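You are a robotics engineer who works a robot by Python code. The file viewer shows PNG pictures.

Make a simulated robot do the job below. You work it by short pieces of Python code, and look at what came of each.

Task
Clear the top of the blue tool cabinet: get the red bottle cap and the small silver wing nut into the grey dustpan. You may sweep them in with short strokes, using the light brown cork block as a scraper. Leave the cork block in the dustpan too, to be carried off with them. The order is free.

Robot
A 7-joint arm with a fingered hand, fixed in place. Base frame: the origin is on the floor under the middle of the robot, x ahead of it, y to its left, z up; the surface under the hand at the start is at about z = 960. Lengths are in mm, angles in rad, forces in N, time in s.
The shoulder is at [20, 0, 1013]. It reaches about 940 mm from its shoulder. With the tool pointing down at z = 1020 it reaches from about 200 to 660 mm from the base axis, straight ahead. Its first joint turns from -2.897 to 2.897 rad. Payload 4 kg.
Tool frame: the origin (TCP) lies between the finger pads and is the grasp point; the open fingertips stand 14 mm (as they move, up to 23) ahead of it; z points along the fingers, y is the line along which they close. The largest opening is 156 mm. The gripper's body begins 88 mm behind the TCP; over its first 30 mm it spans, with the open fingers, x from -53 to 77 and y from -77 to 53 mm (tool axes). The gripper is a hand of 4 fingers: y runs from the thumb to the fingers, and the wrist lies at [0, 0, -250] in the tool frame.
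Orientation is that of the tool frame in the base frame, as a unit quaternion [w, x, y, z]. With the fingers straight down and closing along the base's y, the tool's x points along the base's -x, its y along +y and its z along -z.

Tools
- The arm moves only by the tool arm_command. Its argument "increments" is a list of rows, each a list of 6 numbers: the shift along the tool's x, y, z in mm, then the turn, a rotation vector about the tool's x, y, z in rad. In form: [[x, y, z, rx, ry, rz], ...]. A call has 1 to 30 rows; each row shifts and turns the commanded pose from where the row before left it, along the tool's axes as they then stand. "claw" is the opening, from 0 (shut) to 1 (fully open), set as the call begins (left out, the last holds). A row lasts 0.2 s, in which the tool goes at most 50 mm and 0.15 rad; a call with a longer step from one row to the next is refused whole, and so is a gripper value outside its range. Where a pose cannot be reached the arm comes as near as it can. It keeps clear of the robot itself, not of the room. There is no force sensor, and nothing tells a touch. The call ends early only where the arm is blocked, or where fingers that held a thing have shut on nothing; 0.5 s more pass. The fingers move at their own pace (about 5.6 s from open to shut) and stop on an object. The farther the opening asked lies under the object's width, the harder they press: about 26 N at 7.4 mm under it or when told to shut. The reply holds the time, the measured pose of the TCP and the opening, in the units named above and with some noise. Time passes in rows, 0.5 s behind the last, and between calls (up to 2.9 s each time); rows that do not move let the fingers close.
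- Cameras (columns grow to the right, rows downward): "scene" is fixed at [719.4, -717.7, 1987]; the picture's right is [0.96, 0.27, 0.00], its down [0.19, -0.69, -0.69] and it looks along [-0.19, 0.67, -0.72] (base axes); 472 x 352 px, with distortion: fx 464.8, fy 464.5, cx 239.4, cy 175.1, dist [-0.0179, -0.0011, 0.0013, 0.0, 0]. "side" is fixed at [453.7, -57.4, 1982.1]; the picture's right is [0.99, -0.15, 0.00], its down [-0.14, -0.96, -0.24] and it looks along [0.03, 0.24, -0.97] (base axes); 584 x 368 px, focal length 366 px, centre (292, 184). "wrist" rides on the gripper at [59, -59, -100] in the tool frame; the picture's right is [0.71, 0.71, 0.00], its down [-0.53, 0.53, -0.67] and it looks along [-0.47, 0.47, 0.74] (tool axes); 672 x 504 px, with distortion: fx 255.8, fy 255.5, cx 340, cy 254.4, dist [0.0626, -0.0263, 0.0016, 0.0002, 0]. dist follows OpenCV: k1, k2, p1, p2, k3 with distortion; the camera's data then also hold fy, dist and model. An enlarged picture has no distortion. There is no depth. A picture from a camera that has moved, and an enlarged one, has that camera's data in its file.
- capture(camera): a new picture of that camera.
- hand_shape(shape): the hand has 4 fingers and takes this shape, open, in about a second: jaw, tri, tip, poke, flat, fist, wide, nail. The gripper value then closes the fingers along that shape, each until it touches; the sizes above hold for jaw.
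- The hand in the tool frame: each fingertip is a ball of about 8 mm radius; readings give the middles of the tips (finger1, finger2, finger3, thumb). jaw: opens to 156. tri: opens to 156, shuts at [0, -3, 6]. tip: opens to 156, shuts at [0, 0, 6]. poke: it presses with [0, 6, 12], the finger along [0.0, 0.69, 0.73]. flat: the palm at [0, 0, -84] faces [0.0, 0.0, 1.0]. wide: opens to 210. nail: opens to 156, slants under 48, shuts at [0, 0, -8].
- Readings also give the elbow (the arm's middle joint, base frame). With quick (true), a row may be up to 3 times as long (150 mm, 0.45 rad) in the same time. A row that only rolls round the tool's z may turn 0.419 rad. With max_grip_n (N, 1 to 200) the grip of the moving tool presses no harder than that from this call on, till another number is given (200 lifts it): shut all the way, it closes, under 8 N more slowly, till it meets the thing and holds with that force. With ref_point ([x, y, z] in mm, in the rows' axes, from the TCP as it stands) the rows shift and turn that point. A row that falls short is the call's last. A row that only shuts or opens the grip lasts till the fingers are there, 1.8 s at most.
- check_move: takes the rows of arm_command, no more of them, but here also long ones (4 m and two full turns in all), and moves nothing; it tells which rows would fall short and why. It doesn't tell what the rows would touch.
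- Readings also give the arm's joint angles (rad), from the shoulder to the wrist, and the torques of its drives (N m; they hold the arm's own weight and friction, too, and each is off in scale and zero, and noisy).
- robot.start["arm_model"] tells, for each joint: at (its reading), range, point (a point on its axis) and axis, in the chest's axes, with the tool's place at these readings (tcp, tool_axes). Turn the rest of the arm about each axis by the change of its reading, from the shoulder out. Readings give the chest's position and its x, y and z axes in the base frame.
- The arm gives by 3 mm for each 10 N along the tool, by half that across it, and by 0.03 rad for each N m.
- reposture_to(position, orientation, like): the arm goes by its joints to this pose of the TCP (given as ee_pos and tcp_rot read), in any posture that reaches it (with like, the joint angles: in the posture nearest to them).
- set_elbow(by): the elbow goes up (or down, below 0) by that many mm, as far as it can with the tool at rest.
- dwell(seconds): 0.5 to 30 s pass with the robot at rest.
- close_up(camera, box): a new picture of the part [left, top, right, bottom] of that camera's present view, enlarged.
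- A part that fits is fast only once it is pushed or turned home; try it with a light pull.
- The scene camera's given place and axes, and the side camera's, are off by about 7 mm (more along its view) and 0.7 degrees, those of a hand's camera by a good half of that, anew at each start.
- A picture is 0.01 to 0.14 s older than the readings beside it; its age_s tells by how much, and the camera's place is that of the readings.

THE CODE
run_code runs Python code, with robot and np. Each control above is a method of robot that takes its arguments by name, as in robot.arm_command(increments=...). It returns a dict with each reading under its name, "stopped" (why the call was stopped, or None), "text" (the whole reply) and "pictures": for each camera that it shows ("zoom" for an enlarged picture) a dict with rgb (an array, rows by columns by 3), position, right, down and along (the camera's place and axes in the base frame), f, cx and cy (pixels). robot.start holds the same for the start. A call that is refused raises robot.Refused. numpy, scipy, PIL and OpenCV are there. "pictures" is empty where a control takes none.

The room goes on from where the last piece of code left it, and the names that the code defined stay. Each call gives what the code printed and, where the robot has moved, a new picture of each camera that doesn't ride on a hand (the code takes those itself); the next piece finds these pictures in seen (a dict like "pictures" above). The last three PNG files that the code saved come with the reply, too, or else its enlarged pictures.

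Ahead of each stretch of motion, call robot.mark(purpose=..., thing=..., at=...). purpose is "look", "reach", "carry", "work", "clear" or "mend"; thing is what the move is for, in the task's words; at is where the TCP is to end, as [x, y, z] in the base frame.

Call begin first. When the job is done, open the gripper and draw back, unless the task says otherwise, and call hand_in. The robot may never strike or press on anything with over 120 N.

Request:
begin()

```text
The code runs in /workdir/runs/start0.
time: 0.0
ee_pos: [407.2, 41.9, 1227.6]
tcp_rot: [0.001, 0.001, 1.0, 0.001]
finger_gap: 156.0
shape: jaw
fingertips: [[85.6, 0.0, 6.2], [-0.3, 86.2, 5.8], [-85.7, 0.0, 6.2], [-0.4, -86.2, 5.9]]
joint angles: [-2.016, -0.363, -1.452, 1.236, 2.756, -1.923, 2.005]
joint torques: [0.58, 7.78, 4.04, -4.95, 0.06, -0.08, 0.06]
elbow: [99.9, -88.3, 1315.8]
chest position: [0.6, -0.1, 1013.5]
chest axes: [[1.0, -0.0004, 0.0], [0.0004, 1.0, 0.0], [0.0, 0.0, 1.0]]
at 0 s; pictures: scene, side
```

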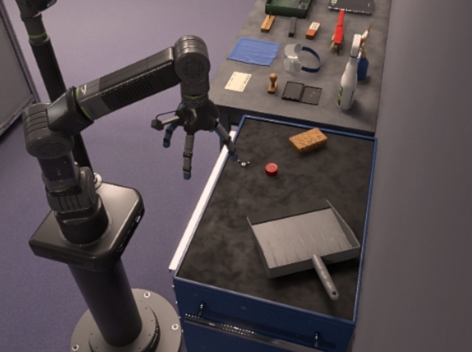

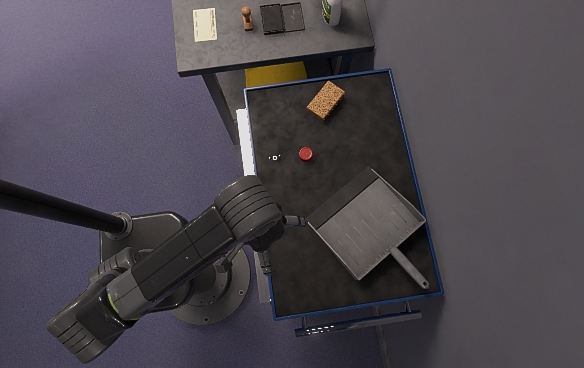

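```python
from PIL import Image
print(robot.start.keys())
print(robot.start['arm_model'])
for k,v in robot.start['pictures'].items():
    print(k,{a:b for a,b in v.items() if a!='rgb'})
r1=robot.close_up(camera='side',box=[240,60,440,200])
r2=robot.close_up(camera='side',box=[280,150,450,300])
r3=robot.close_up(camera='scene',box=[200,110,390,310])
for r in (r1,r2,r3):
    print(r['text']); 
    print({a:(b if a!='rgb' else b.shape) for a,b in r['pictures']['zoom'].items()})
```

```text
dict_keys(['stopped', 'text', 'time', 'ee_pos', 'tcp_rot', 'finger_gap', 'shape', 'fingertips', 'joint angles', 'joint torques', 'elbow', 'chest position', 'chest axes', 'pictures', 'arm_model'])
{'at': [-2.01673, -0.36303, -1.45229, 1.23639, 2.75622, -1.92283, 2.00469], 'range': [[-2.86234, 2.86234], [-1.46608, 2.05949], [-2.56563, 2.56563], [0.03491, 2.56563], [-2.86234, 2.86234], [-2.00713, 0.95993], [-3.00197, 3.00197]], 'point': [[20.0, 0.0, -164.7], [20.0, 0.0, 0.0], [35.0, -31.3, 91.3], [101.5, -84.6, 306.0], [195.8, -56.5, 378.8], [406.7, 41.0, 464.6], [406.8, 41.0, 394.6]], 'axis': [[0.0, 0.0, -1.0], [-0.9022, -0.4313, 0.0], [0.1531, -0.3203, 0.9349], [-0.507, 0.7866, 0.3525], [0.8515, 0.3936, 0.3464], [0.4195, -0.9077, 0.0001], [0.0015, 0.0007, -1.0]], 'slides': [False, False, False, False, False, False, False], 'tcp': [407.1, 41.2, 214.3], 'tool_axes': [[-1.0, 0.001, -0.0015], [0.001, 1.0, 0.0007], [0.0015, 0.0007, -1.0]]}
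scene {'position': array([ 719.4, -717.7, 1987. ]), 'right': array([0.9632, 0.2686, 0.    ]), 'down': array([ 0.1937, -0.6945, -0.6929]), 'along': array([-0.1861,  0.6674, -0.721 ]), 'f': 464.8, 'cx': 239.4, 'cy': 175.1, 'fy': 464.5, 'dist': array([-0.0179, -0.0011,  0.0013,  0.    ,  0.    ]), 'model': 'radial', 'age_s': 0.078}
wrist {'position': array([ 347.7,  -17.5, 1326. ]), 'right': array([-0.7067,  0.7075, -0.0017]), 'down': array([0.5253, 0.5262, 0.6686]), 'along': array([ 0.474 ,  0.4716, -0.7436]), 'f': 255.8, 'cx': 340.0, 'cy': 254.4, 'fy': 255.5, 'dist': array([ 0.0626, -0.0263,  0.0016,  0.0002,  0.    ]), 'model': 'radial', 'age_s': 0.088}
side {'position': array([ 453.7,  -57.4, 1982.1]), 'right': array([ 0.9893, -0.1462,  0.    ]), 'down': array([-0.142 , -0.9608, -0.2382]), 'along': array([ 0.0348,  0.2357, -0.9712]), 'f': 365.5, 'cx': 292.0, 'cy': 184.0, 'age_s': 0.096}
2.63 times; it has an f, cx and cy of its own
{'position': array([ 453.7,  -57.4, 1982.1]), 'right': array([ 0.9893, -0.1462,  0.    ]), 'down': array([-0.142 , -0.9608, -0.2382]), 'along': array([ 0.0348,  0.2357, -0.9712]), 'f': 960.6, 'cx': 165.8, 'cy': 325.9, 'age_s': 0.096, 'rgb': (368, 584, 3)}
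2.45 times; it has an f, cx and cy of its own
{'position': array([ 453.7,  -57.4, 1982.1]), 'right': array([ 0.9893, -0.1462,  0.    ]), 'down': array([-0.142 , -0.9608, -0.2382]), 'along': array([ 0.0348,  0.2357, -0.9712]), 'f': 896.6, 'cx': 112.9, 'cy': 83.4, 'age_s': 0.096, 'rgb': (368, 584, 3)}
1.75 times; it has an f, cx and cy of its own
{'position': array([ 719.4, -717.7, 1987. ]), 'right': array([0.9632, 0.2686, 0.    ]), 'down': array([ 0.1937, -0.6945, -0.6929]), 'along': array([-0.1861,  0.6674, -0.721 ]), 'f': 812.5, 'cx': 138.4, 'cy': 114.2, 'age_s': 0.078, 'rgb': (351, 472, 3)}
at 0 s; pictures: 002_zoom.png, 003_zoom.png, 004_zoom.png
```

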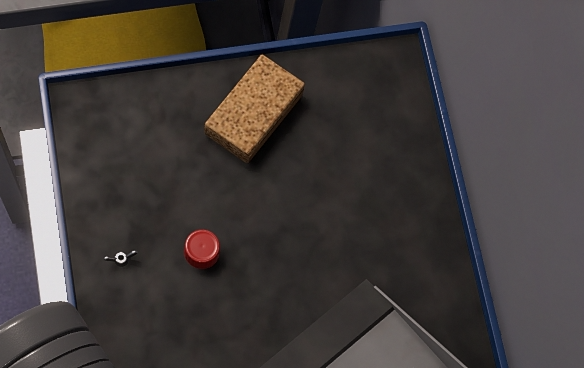

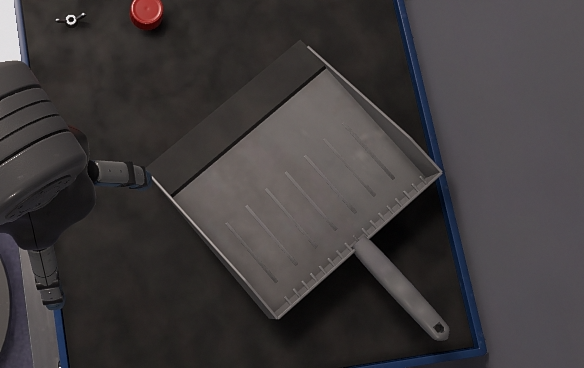

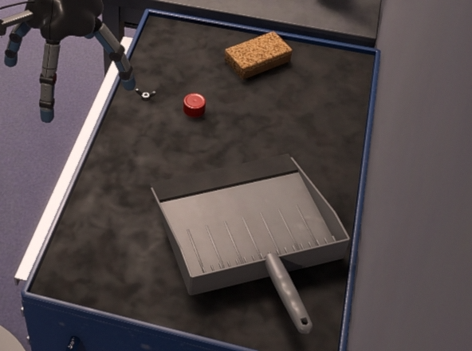

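```python
import cv2
def save(p,name,s=1):
    im=Image.fromarray(np.asarray(p['rgb']).astype(np.uint8))
    if s!=1: im=im.resize((int(im.width*s),int(im.height*s)),Image.BICUBIC)
    im.save(name)
def zoom(cam,box):
    return robot.close_up(camera=cam,box=box)['pictures']['zoom']
w0=robot.capture(camera='wrist')['pictures']['wrist']
save(w0,'w0.png',2)
zs_block=zoom('side',[280,70,377,131]); save(zs_block,'a.png',2)
zc_block=zoom('scene',[270,111,349,170]); save(zc_block,'b.png',2)
for p in (w0,zs_block,zc_block): print({a:(b if a!='rgb' else b.shape) for a,b in p.items()})
```

```text
{'position': array([ 347.7,  -17.5, 1326. ]), 'right': array([-0.7067,  0.7075, -0.0017]), 'down': array([0.5253, 0.5262, 0.6686]), 'along': array([ 0.474 ,  0.4716, -0.7436]), 'f': 255.8, 'cx': 340.0, 'cy': 254.4, 'fy': 255.5, 'dist': array([ 0.0626, -0.0263,  0.0016,  0.0002,  0.    ]), 'model': 'radial', 'age_s': 0.088, 'rgb': (504, 672, 3)}
{'position': array([ 453.7,  -57.4, 1982.1]), 'right': array([ 0.9893, -0.1462,  0.    ]), 'down': array([-0.142 , -0.9608, -0.2382]), 'along': array([ 0.0348,  0.2357, -0.9712]), 'f': 2200.3, 'cx': 72.2, 'cy': 686.7, 'age_s': 0.096, 'rgb': (368, 584, 3)}
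{'position': array([ 719.4, -717.7, 1987. ]), 'right': array([0.9632, 0.2686, 0.    ]), 'down': array([ 0.1937, -0.6945, -0.6929]), 'along': array([-0.1861,  0.6674, -0.721 ]), 'f': 2756.3, 'cx': -180.3, 'cy': 380.9, 'age_s': 0.078, 'rgb': (351, 472, 3)}
at 0 s; pictures: w0.png, a.png, b.png
```

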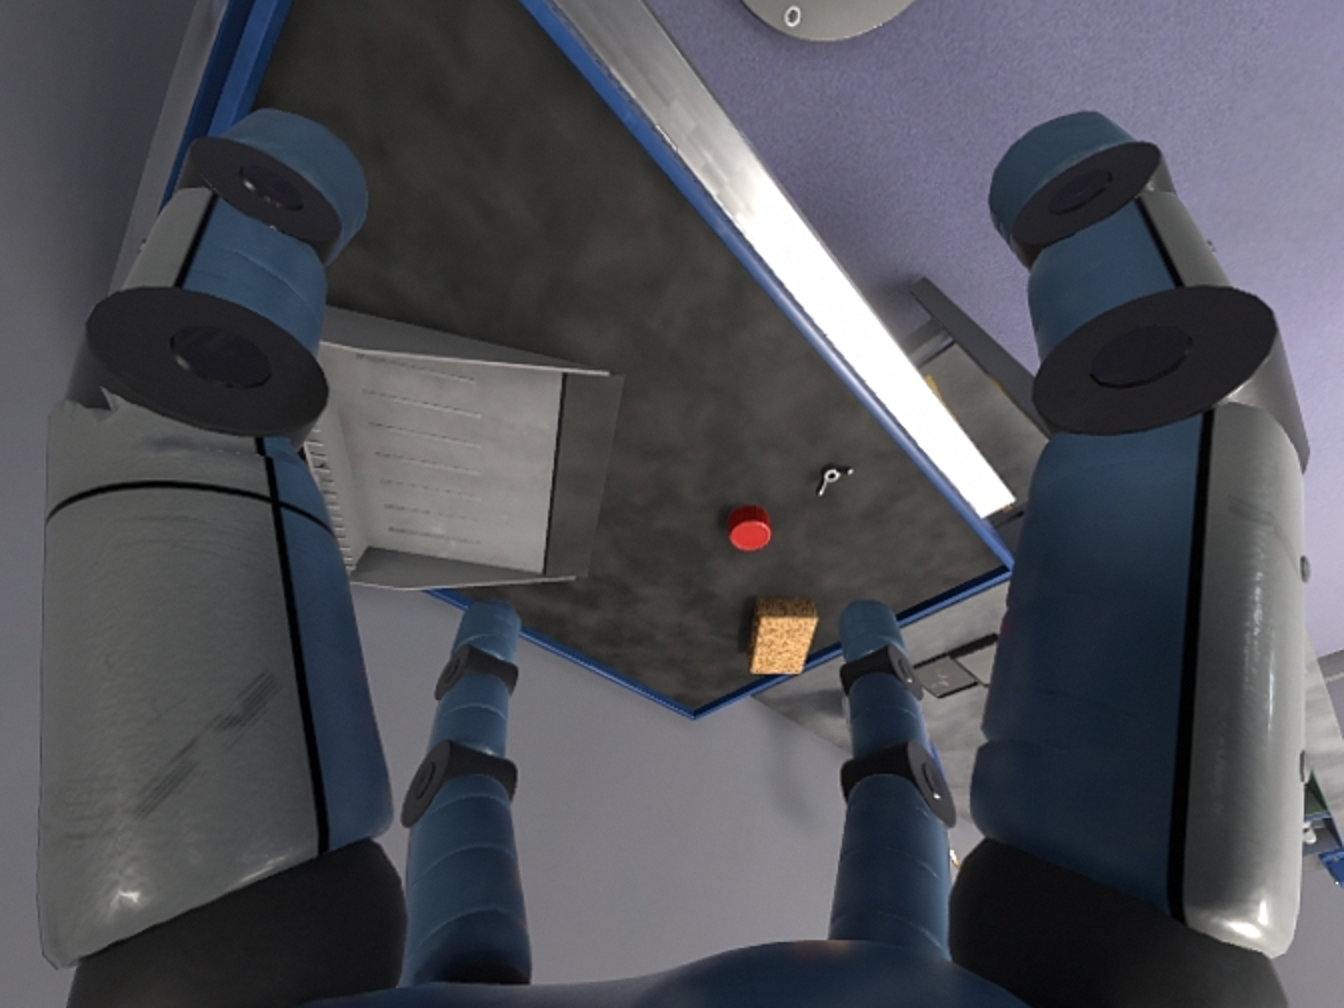

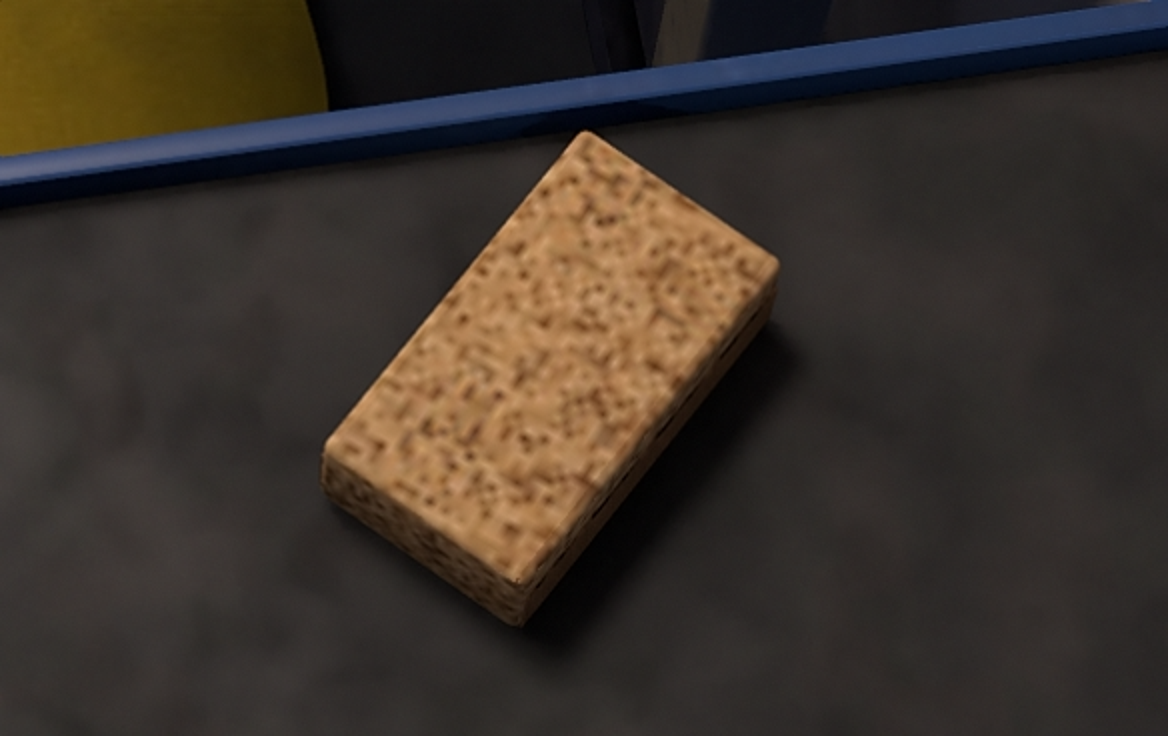

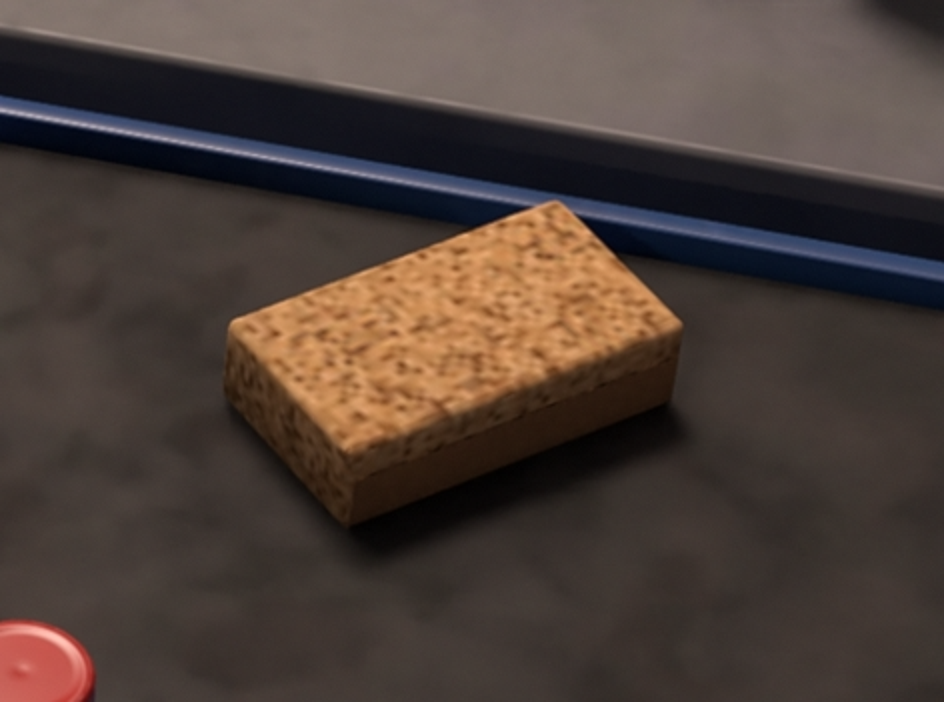

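```python
zw_block=zoom('wrist',[336,276,448,360]); save(zw_block,'a.png',2)
zw_small=zoom('wrist',[340,208,452,292]); save(zw_small,'b.png',2)
zw_pan=zoom('wrist',[130,140,350,305]); save(zw_pan,'c.png',2)
for p in (zw_block,zw_small,zw_pan): print({a:(b if a!='rgb' else b.shape) for a,b in p.items()})
```

```text
{'position': array([ 347.7,  -17.5, 1326. ]), 'right': array([-0.7067,  0.7075, -0.0017]), 'down': array([0.5253, 0.5262, 0.6686]), 'along': array([ 0.474 ,  0.4716, -0.7436]), 'f': 1551.4, 'cx': 24.1, 'cy': -129.0, 'age_s': 0.088, 'rgb': (506, 672, 3)}
{'position': array([ 347.7,  -17.5, 1326. ]), 'right': array([-0.7067,  0.7075, -0.0017]), 'down': array([0.5253, 0.5262, 0.6686]), 'along': array([ 0.474 ,  0.4716, -0.7436]), 'f': 1540.2, 'cx': 2.3, 'cy': 279.1, 'age_s': 0.088, 'rgb': (506, 672, 3)}
{'position': array([ 347.7,  -17.5, 1326. ]), 'right': array([-0.7067,  0.7075, -0.0017]), 'down': array([0.5253, 0.5262, 0.6686]), 'along': array([ 0.474 ,  0.4716, -0.7436]), 'f': 788.8, 'cx': 635.3, 'cy': 349.9, 'age_s': 0.088, 'rgb': (506, 672, 3)}
at 0 s; pictures: a.png, b.png, c.png
```

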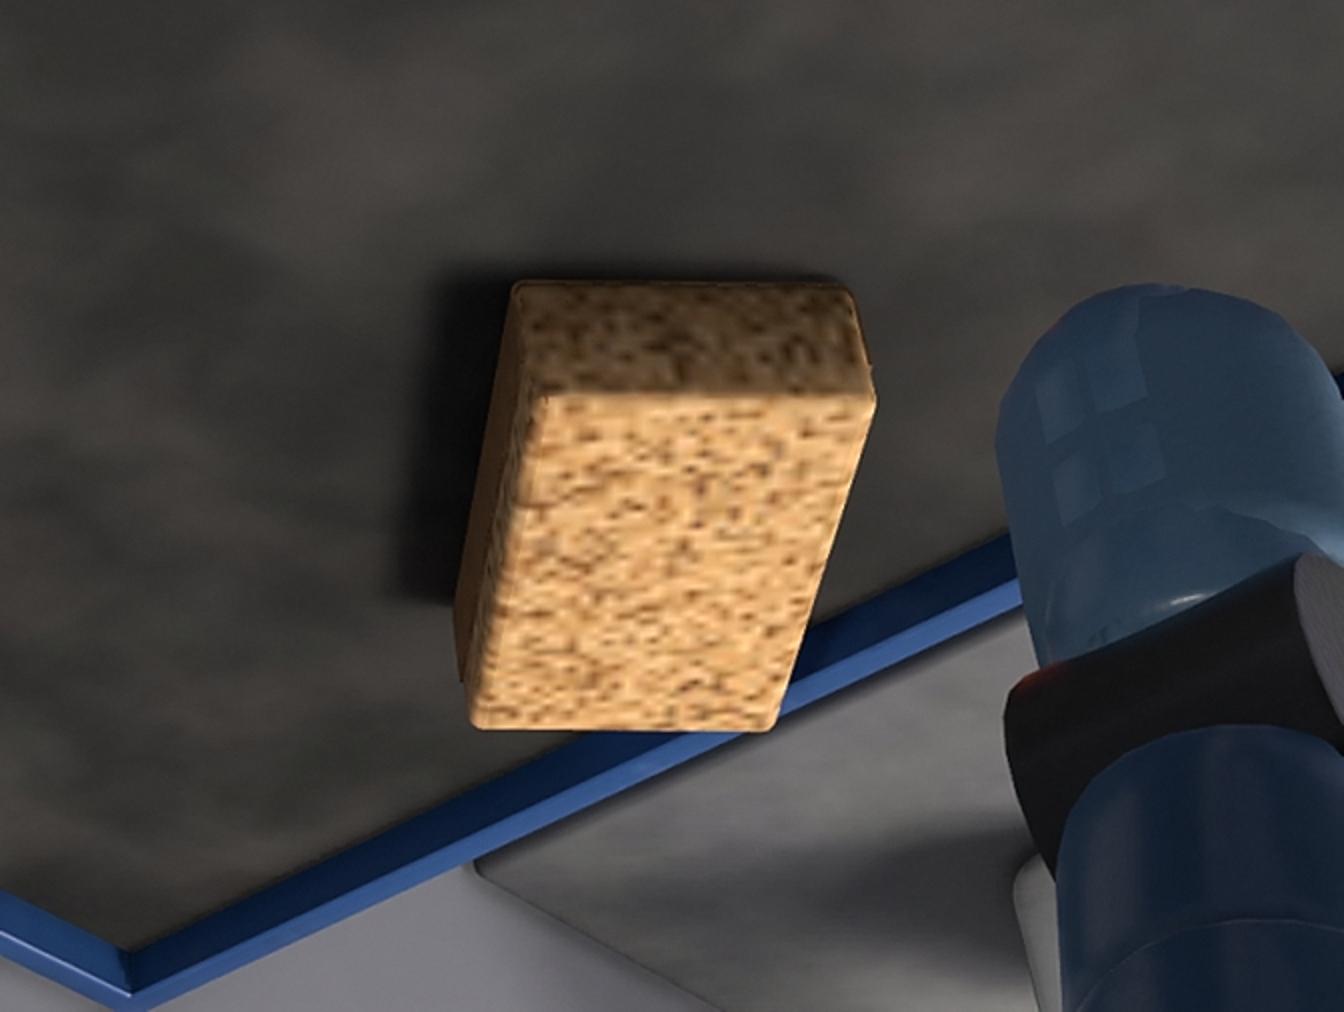

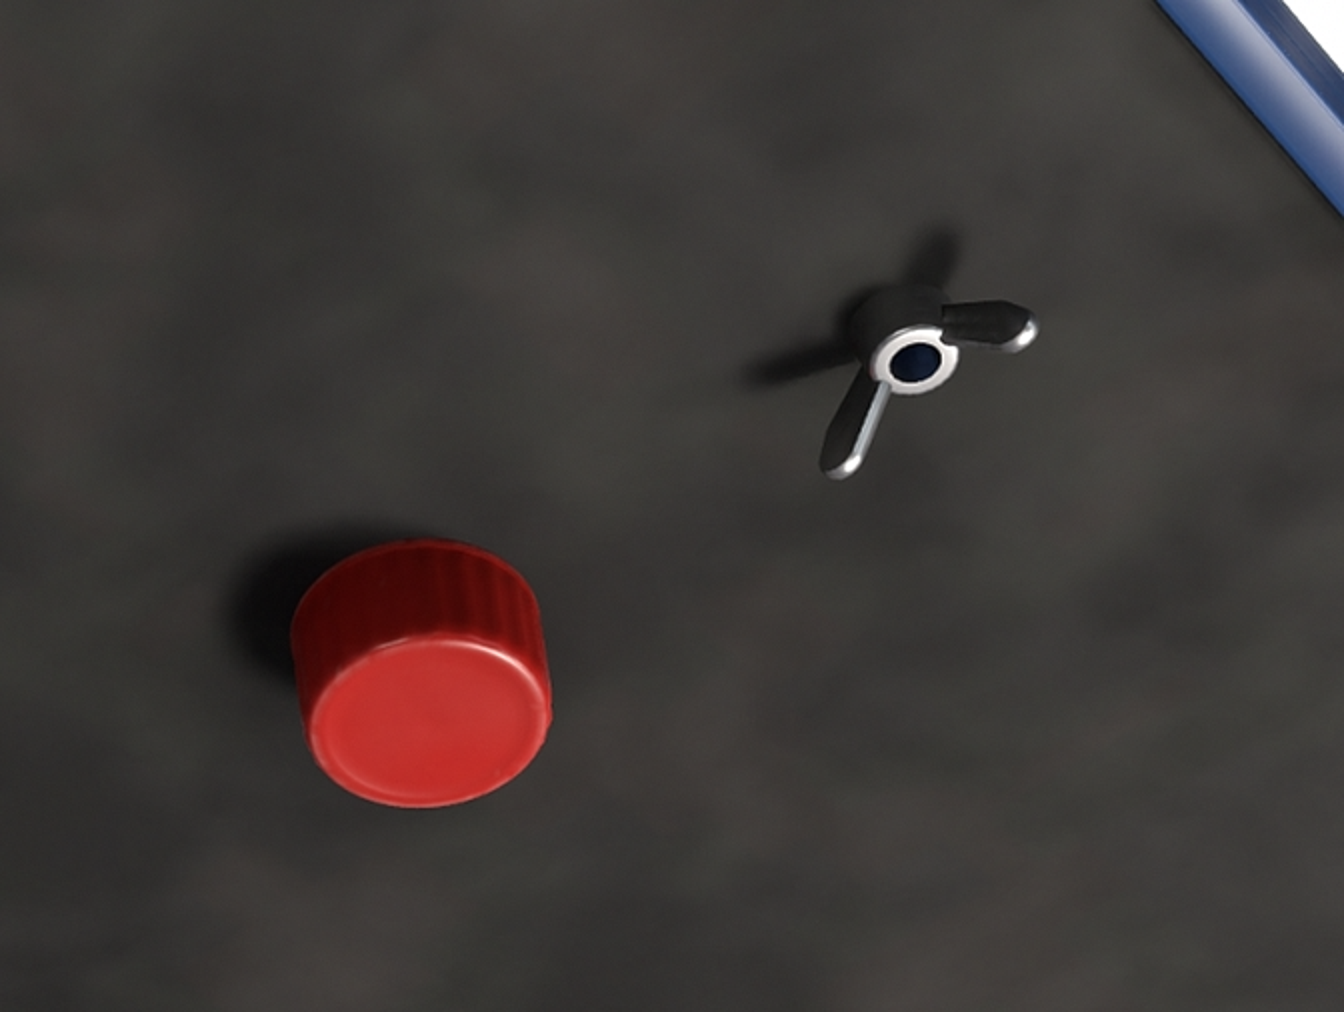

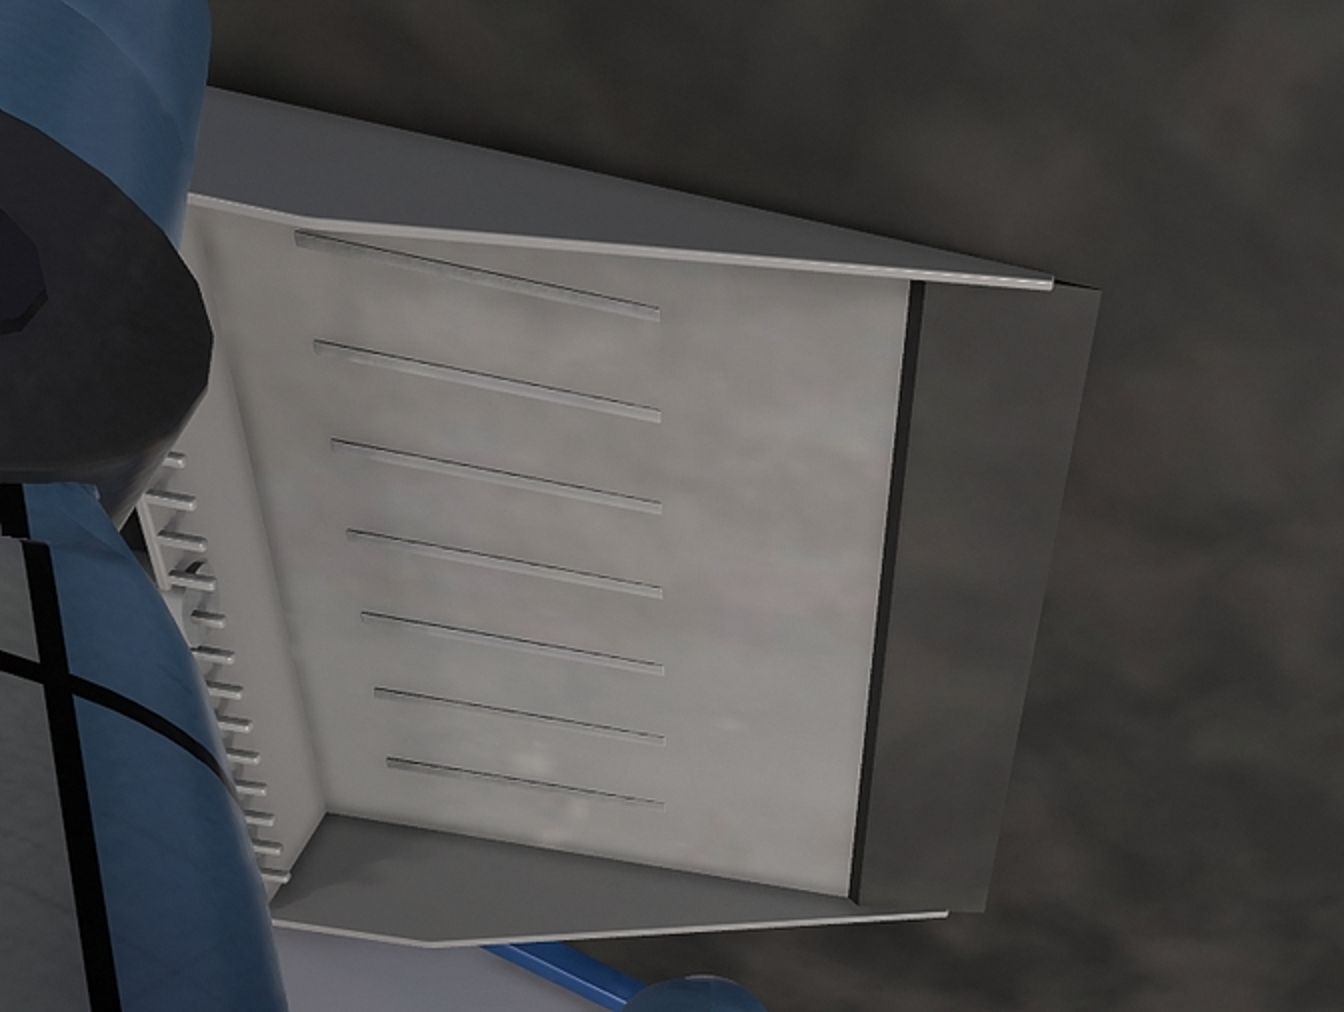

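```python
zs_small=zoom('side',[243,125,340,186]); save(zs_small,'a.png',2)
zc_small=zoom('scene',[220,137,299,196]); save(zc_small,'b.png',2)
```

```text
at 0 s; pictures: a.png, b.png
```

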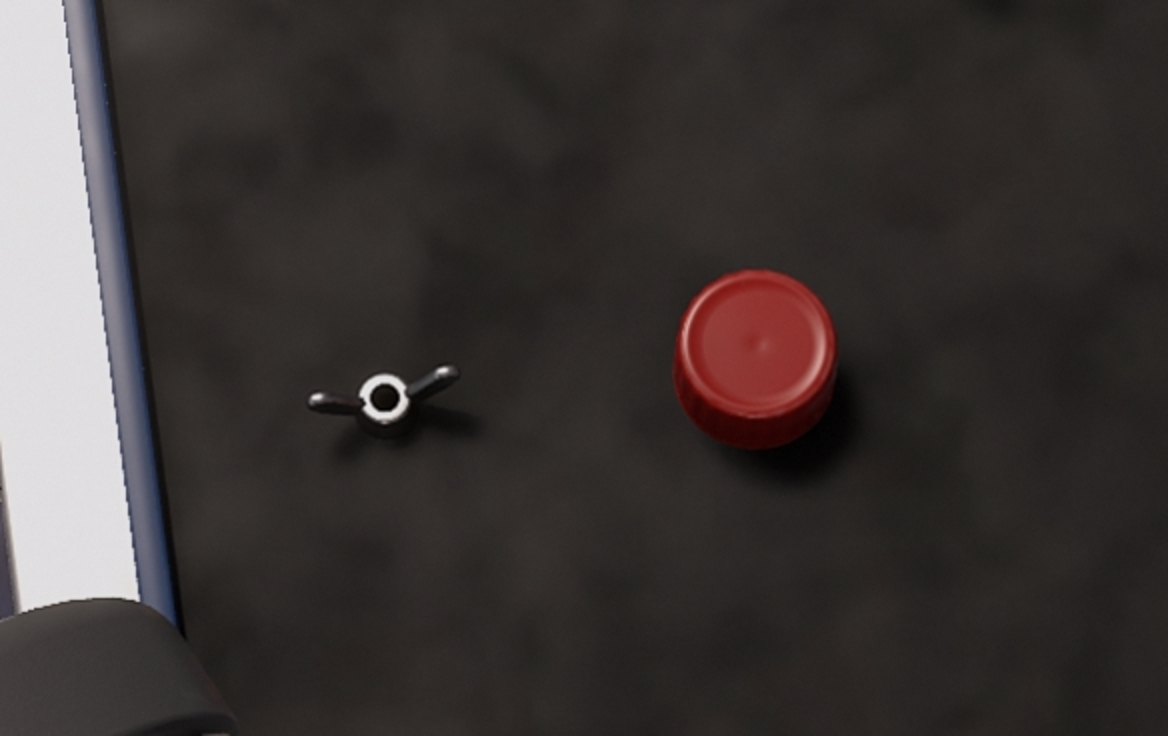

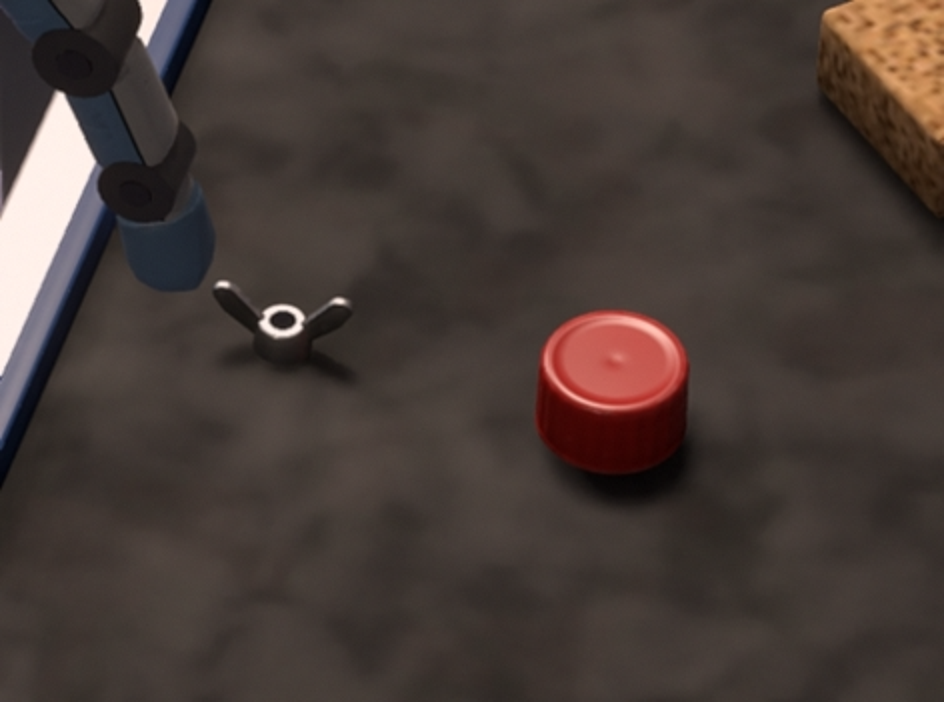

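```python
zs_pan=zoom('side',[270,160,470,295]); save(zs_pan,'a.png',2)
zc_pan=zoom('scene',[230,190,380,305]); save(zc_pan,'b.png',2.5)
```

```text
at 0 s; pictures: a.png, b.png
```

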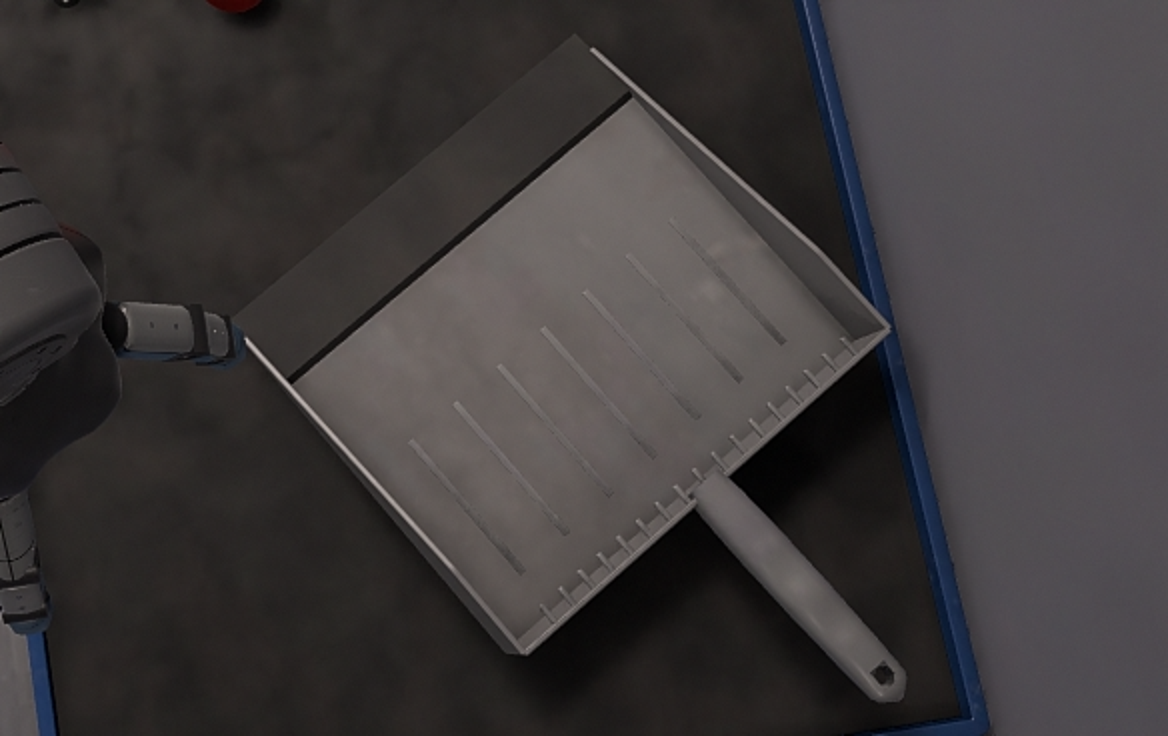

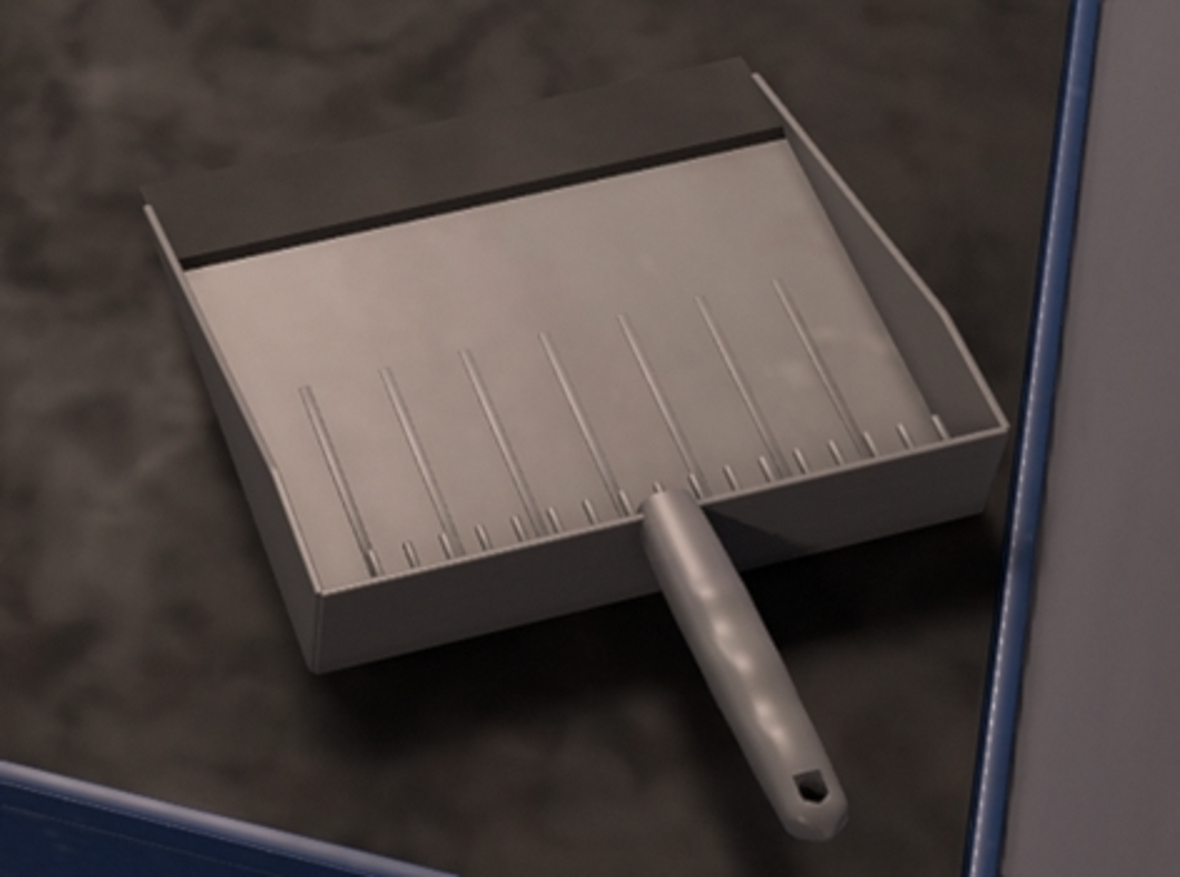

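```python
from scipy.spatial.transform import Rotation as Rot
from scipy.optimize import least_squares
np.set_printoptions(precision=2,suppress=True,linewidth=150)
def camR(p): 
    M=np.array([p['right'],p['down'],p['along']]).T
    U,_,Vt=np.linalg.svd(M); return U@Vt
obs=[]
def add(name,*lst):
    for cam,p,s,uv in lst:
        if uv is not None: obs.append((name,cam,p,np.array(uv,float)/s))
def blk(n,a,b,c): add(n,('side',zs_block,2,a),('scene',zc_block,2,b),('wrist',zw_block,2,c))
def sml(n,a,b,c): add(n,('side',zs_small,2,a),('scene',zc_small,2,b),('wrist',zw_small,2,c))
def pan(n,a,b,c): add(n,('side',zs_pan,2,a),('scene',zc_pan,2.5,b),('wrist',zw_pan,2,c))
blk('A',(325,445),(230,322),(876,398)); blk('B',(520,583),(349,454),(538,396)); blk('C',(780,262),(683,323),(470,730)); blk('D',(585,129),(557,199),(776,732))
blk('Bb',(520,627),(349,526),(513,282)); blk('Ab',(323,490),(224,394),(850,285)); blk('Cb',(772,315),(671,401),(453,612))
sml('cap',(757,343),(616,359),(428,722)); sml('nut',(384,398),(282,319),(915,362)); sml('w1',(317,401),(223,288),(1025,333)); sml('w2',(447,373),(341,303),(843,466))
pan('lipF',(576,34),(741,57),(985,912)); pan('lipN',None,(140,188),(1101,290)); pan('wtF',(593,49),(755,75),(947,913)); pan('wtN',(246,339),(147,206),(1052,284))
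for i,(a,b,c) in enumerate(zip([(412,440),(456,403),(500,365),(543,328),(586,291),(629,254),(671,218)],[(305,387),(385,368),(464,350),(544,332),(622,315),(700,297),(777,280)],[(659,315),(661,416),(661,508),(662,593),(663,670),(664,741),(664,805)])): pan('rib%d'%i,a,b,c)
pan('crestF',(628,92),(781,127),(859,903)); pan('footF',(633,97),(785,139),(848,897))
pan('backF',(889,328),(1005,428),None); pan('backN',(527,654),(320,594),None); pan('backNb',(508,653),(314,673),None)
pan('kinkF',(822,252),(945,310),(430,945)); pan('hole',(882,673),(811,785),None)
names=sorted(set(o[0] for o in obs),key=[o[0] for o in obs].index); cams=['side','scene','wrist']
def proj(p,X,d=np.zeros(6)):
    R=camR(p); R2=R@Rot.from_rotvec(d[3:]).as_matrix(); c=p['position']+R@d[:3]
    q=(np.asarray(X)-c)@R2
    return np.stack([p['f']*q[...,0]/q[...,2]+p['cx'],p['f']*q[...,1]/q[...,2]+p['cy']],-1)
def res(x):
    D=dict(zip(cams,x[:18].reshape(3,6))); P=dict(zip(names,x[18:].reshape(-1,3)))
    r=[(proj(p,P[n],D[c])-uv)/1.0 for n,c,p,uv in obs]
    for c in cams:
        k=0.55 if c=='wrist' else 1
        r.append(D[c]/(k*np.array([4,4,7,.007,.007,.007])))
    return np.concatenate(r)
x0=np.r_[np.zeros(18),np.tile([550,200,960.],len(names))]
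s=least_squares(res,x0,x_scale='jac',loss='soft_l1')
D=dict(zip(cams,s.x[:18].reshape(3,6))); P=dict(zip(names,s.x[18:].reshape(-1,3)))
for c in cams: print(c,D[c][:3],np.degrees(D[c][3:]))
for n in names: print(n,P[n],[np.round(np.linalg.norm(proj(p,P[n],D[c])-uv),1) for m,c,p,uv in obs if m==n])
for a,b in ['AB','BC','CD','DA']: print(a,b,np.linalg.norm(P[a]-P[b]),np.degrees(np.arctan2(*(P[b]-P[a])[[1,0]])))
```

```text
side [-0.47  0.36  0.33] [-0.05 -0.06  0.11]
scene [-0.84  1.21 -0.58] [ 0.16 -0.23 -0.27]
wrist [0.08 0.58 0.48] [ 0.07 -0.08 -0.05]
A [564.94 403.85 996.27] [np.float64(0.1), np.float64(0.8), np.float64(0.5)]
B [605.84 360.52 997.14] [np.float64(0.9), np.float64(0.2), np.float64(0.8)]
C [682.76 433.65 999.58] [np.float64(0.8), np.float64(0.3), np.float64(0.6)]
D [641.39 477.22 998.74] [np.float64(0.7), np.float64(0.7), np.float64(1.4)]
Bb [607.96 360.45 971.03] [np.float64(0.5), np.float64(0.9), np.float64(0.5)]
Ab [565.2  404.07 970.82] [np.float64(0.6), np.float64(0.5), np.float64(0.7)]
Cb [683.78 433.14 972.58] [np.float64(0.6), np.float64(1.0), np.float64(0.2)]
cap [539.83 264.82 990.63] [np.float64(0.2), np.float64(1.0), np.float64(0.6)]
nut [450.68 268.43 977.93] [np.float64(0.5), np.float64(0.2), np.float64(0.4)]
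w1 [434.68 267.89 986.06] [np.float64(0.6), np.float64(0.8), np.float64(0.7)]
w2 [466.16 269.57 987.08] [np.float64(0.1), np.float64(0.3), np.float64(0.1)]
lipF [713.81 206.95 970.6 ] [np.float64(0.6), np.float64(0.4), np.float64(0.6)]
lipN [509.65  83.33 968.09] [np.float64(0.1), np.float64(0.0)]
wtF [720.31 196.41 973.67] [np.float64(0.3), np.float64(0.2), np.float64(0.3)]
wtN [515.28  72.69 971.92] [np.float64(0.7), np.float64(0.2), np.float64(0.2)]
rib0 [590.08   9.25 972.63] [np.float64(0.2), np.float64(0.0), np.float64(0.1)]
rib1 [615.26  24.63 972.94] [np.float64(0.3), np.float64(0.1), np.float64(0.1)]
rib2 [640.59  39.75 973.41] [np.float64(0.3), np.float64(0.1), np.float64(0.1)]
rib3 [666.11  55.15 973.65] [np.float64(0.2), np.float64(0.1), np.float64(0.1)]
rib4 [691.5   70.44 973.63] [np.float64(0.2), np.float64(0.2), np.float64(0.2)]
rib5 [716.98  85.87 973.7 ] [np.float64(0.3), np.float64(0.1), np.float64(0.1)]
rib6 [742.3  100.89 973.57] [np.float64(0.5), np.float64(0.2), np.float64(0.4)]
crestF [733.17 170.1  977.38] [np.float64(0.6), np.float64(0.3), np.float64(0.4)]
footF [735.69 167.02 975.09] [np.float64(0.2), np.float64(0.4), np.float64(0.3)]
backF [ 823.24   25.42 1016.62] [np.float64(0.1), np.float64(0.1)]
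backN [ 619.44  -99.46 1016.33] [np.float64(0.5), np.float64(0.4)]
backNb [619.18 -99.42 968.76] [np.float64(0.3), np.float64(0.2)]
kinkF [ 798.51   67.48 1017.75] [np.float64(1.0), np.float64(0.7), np.float64(0.4)]
hole [ 778.76 -131.37 1027.12] [np.float64(0.2), np.float64(0.1)]
A B 59.595481265090065 -46.64518304983818
B C 106.16446089182695 43.555368943241
C D 60.08680135922016 133.52010315353075
D A 105.99490703165223 -136.1784699195623
at 0 s; pictures: none, as the robot has not moved
```

```python
zc_hand=zoom('scene',[140,95,270,192]); save(zc_hand,'a.png',2.5)
zw_rim=zoom('wrist',[420,230,532,314]); save(zw_rim,'b.png',2)
zs_rim=zoom('side',[220,80,317,141]); save(zs_rim,'c.png',2)
```

```text
at 0 s; pictures: a.png, b.png, c.png
```

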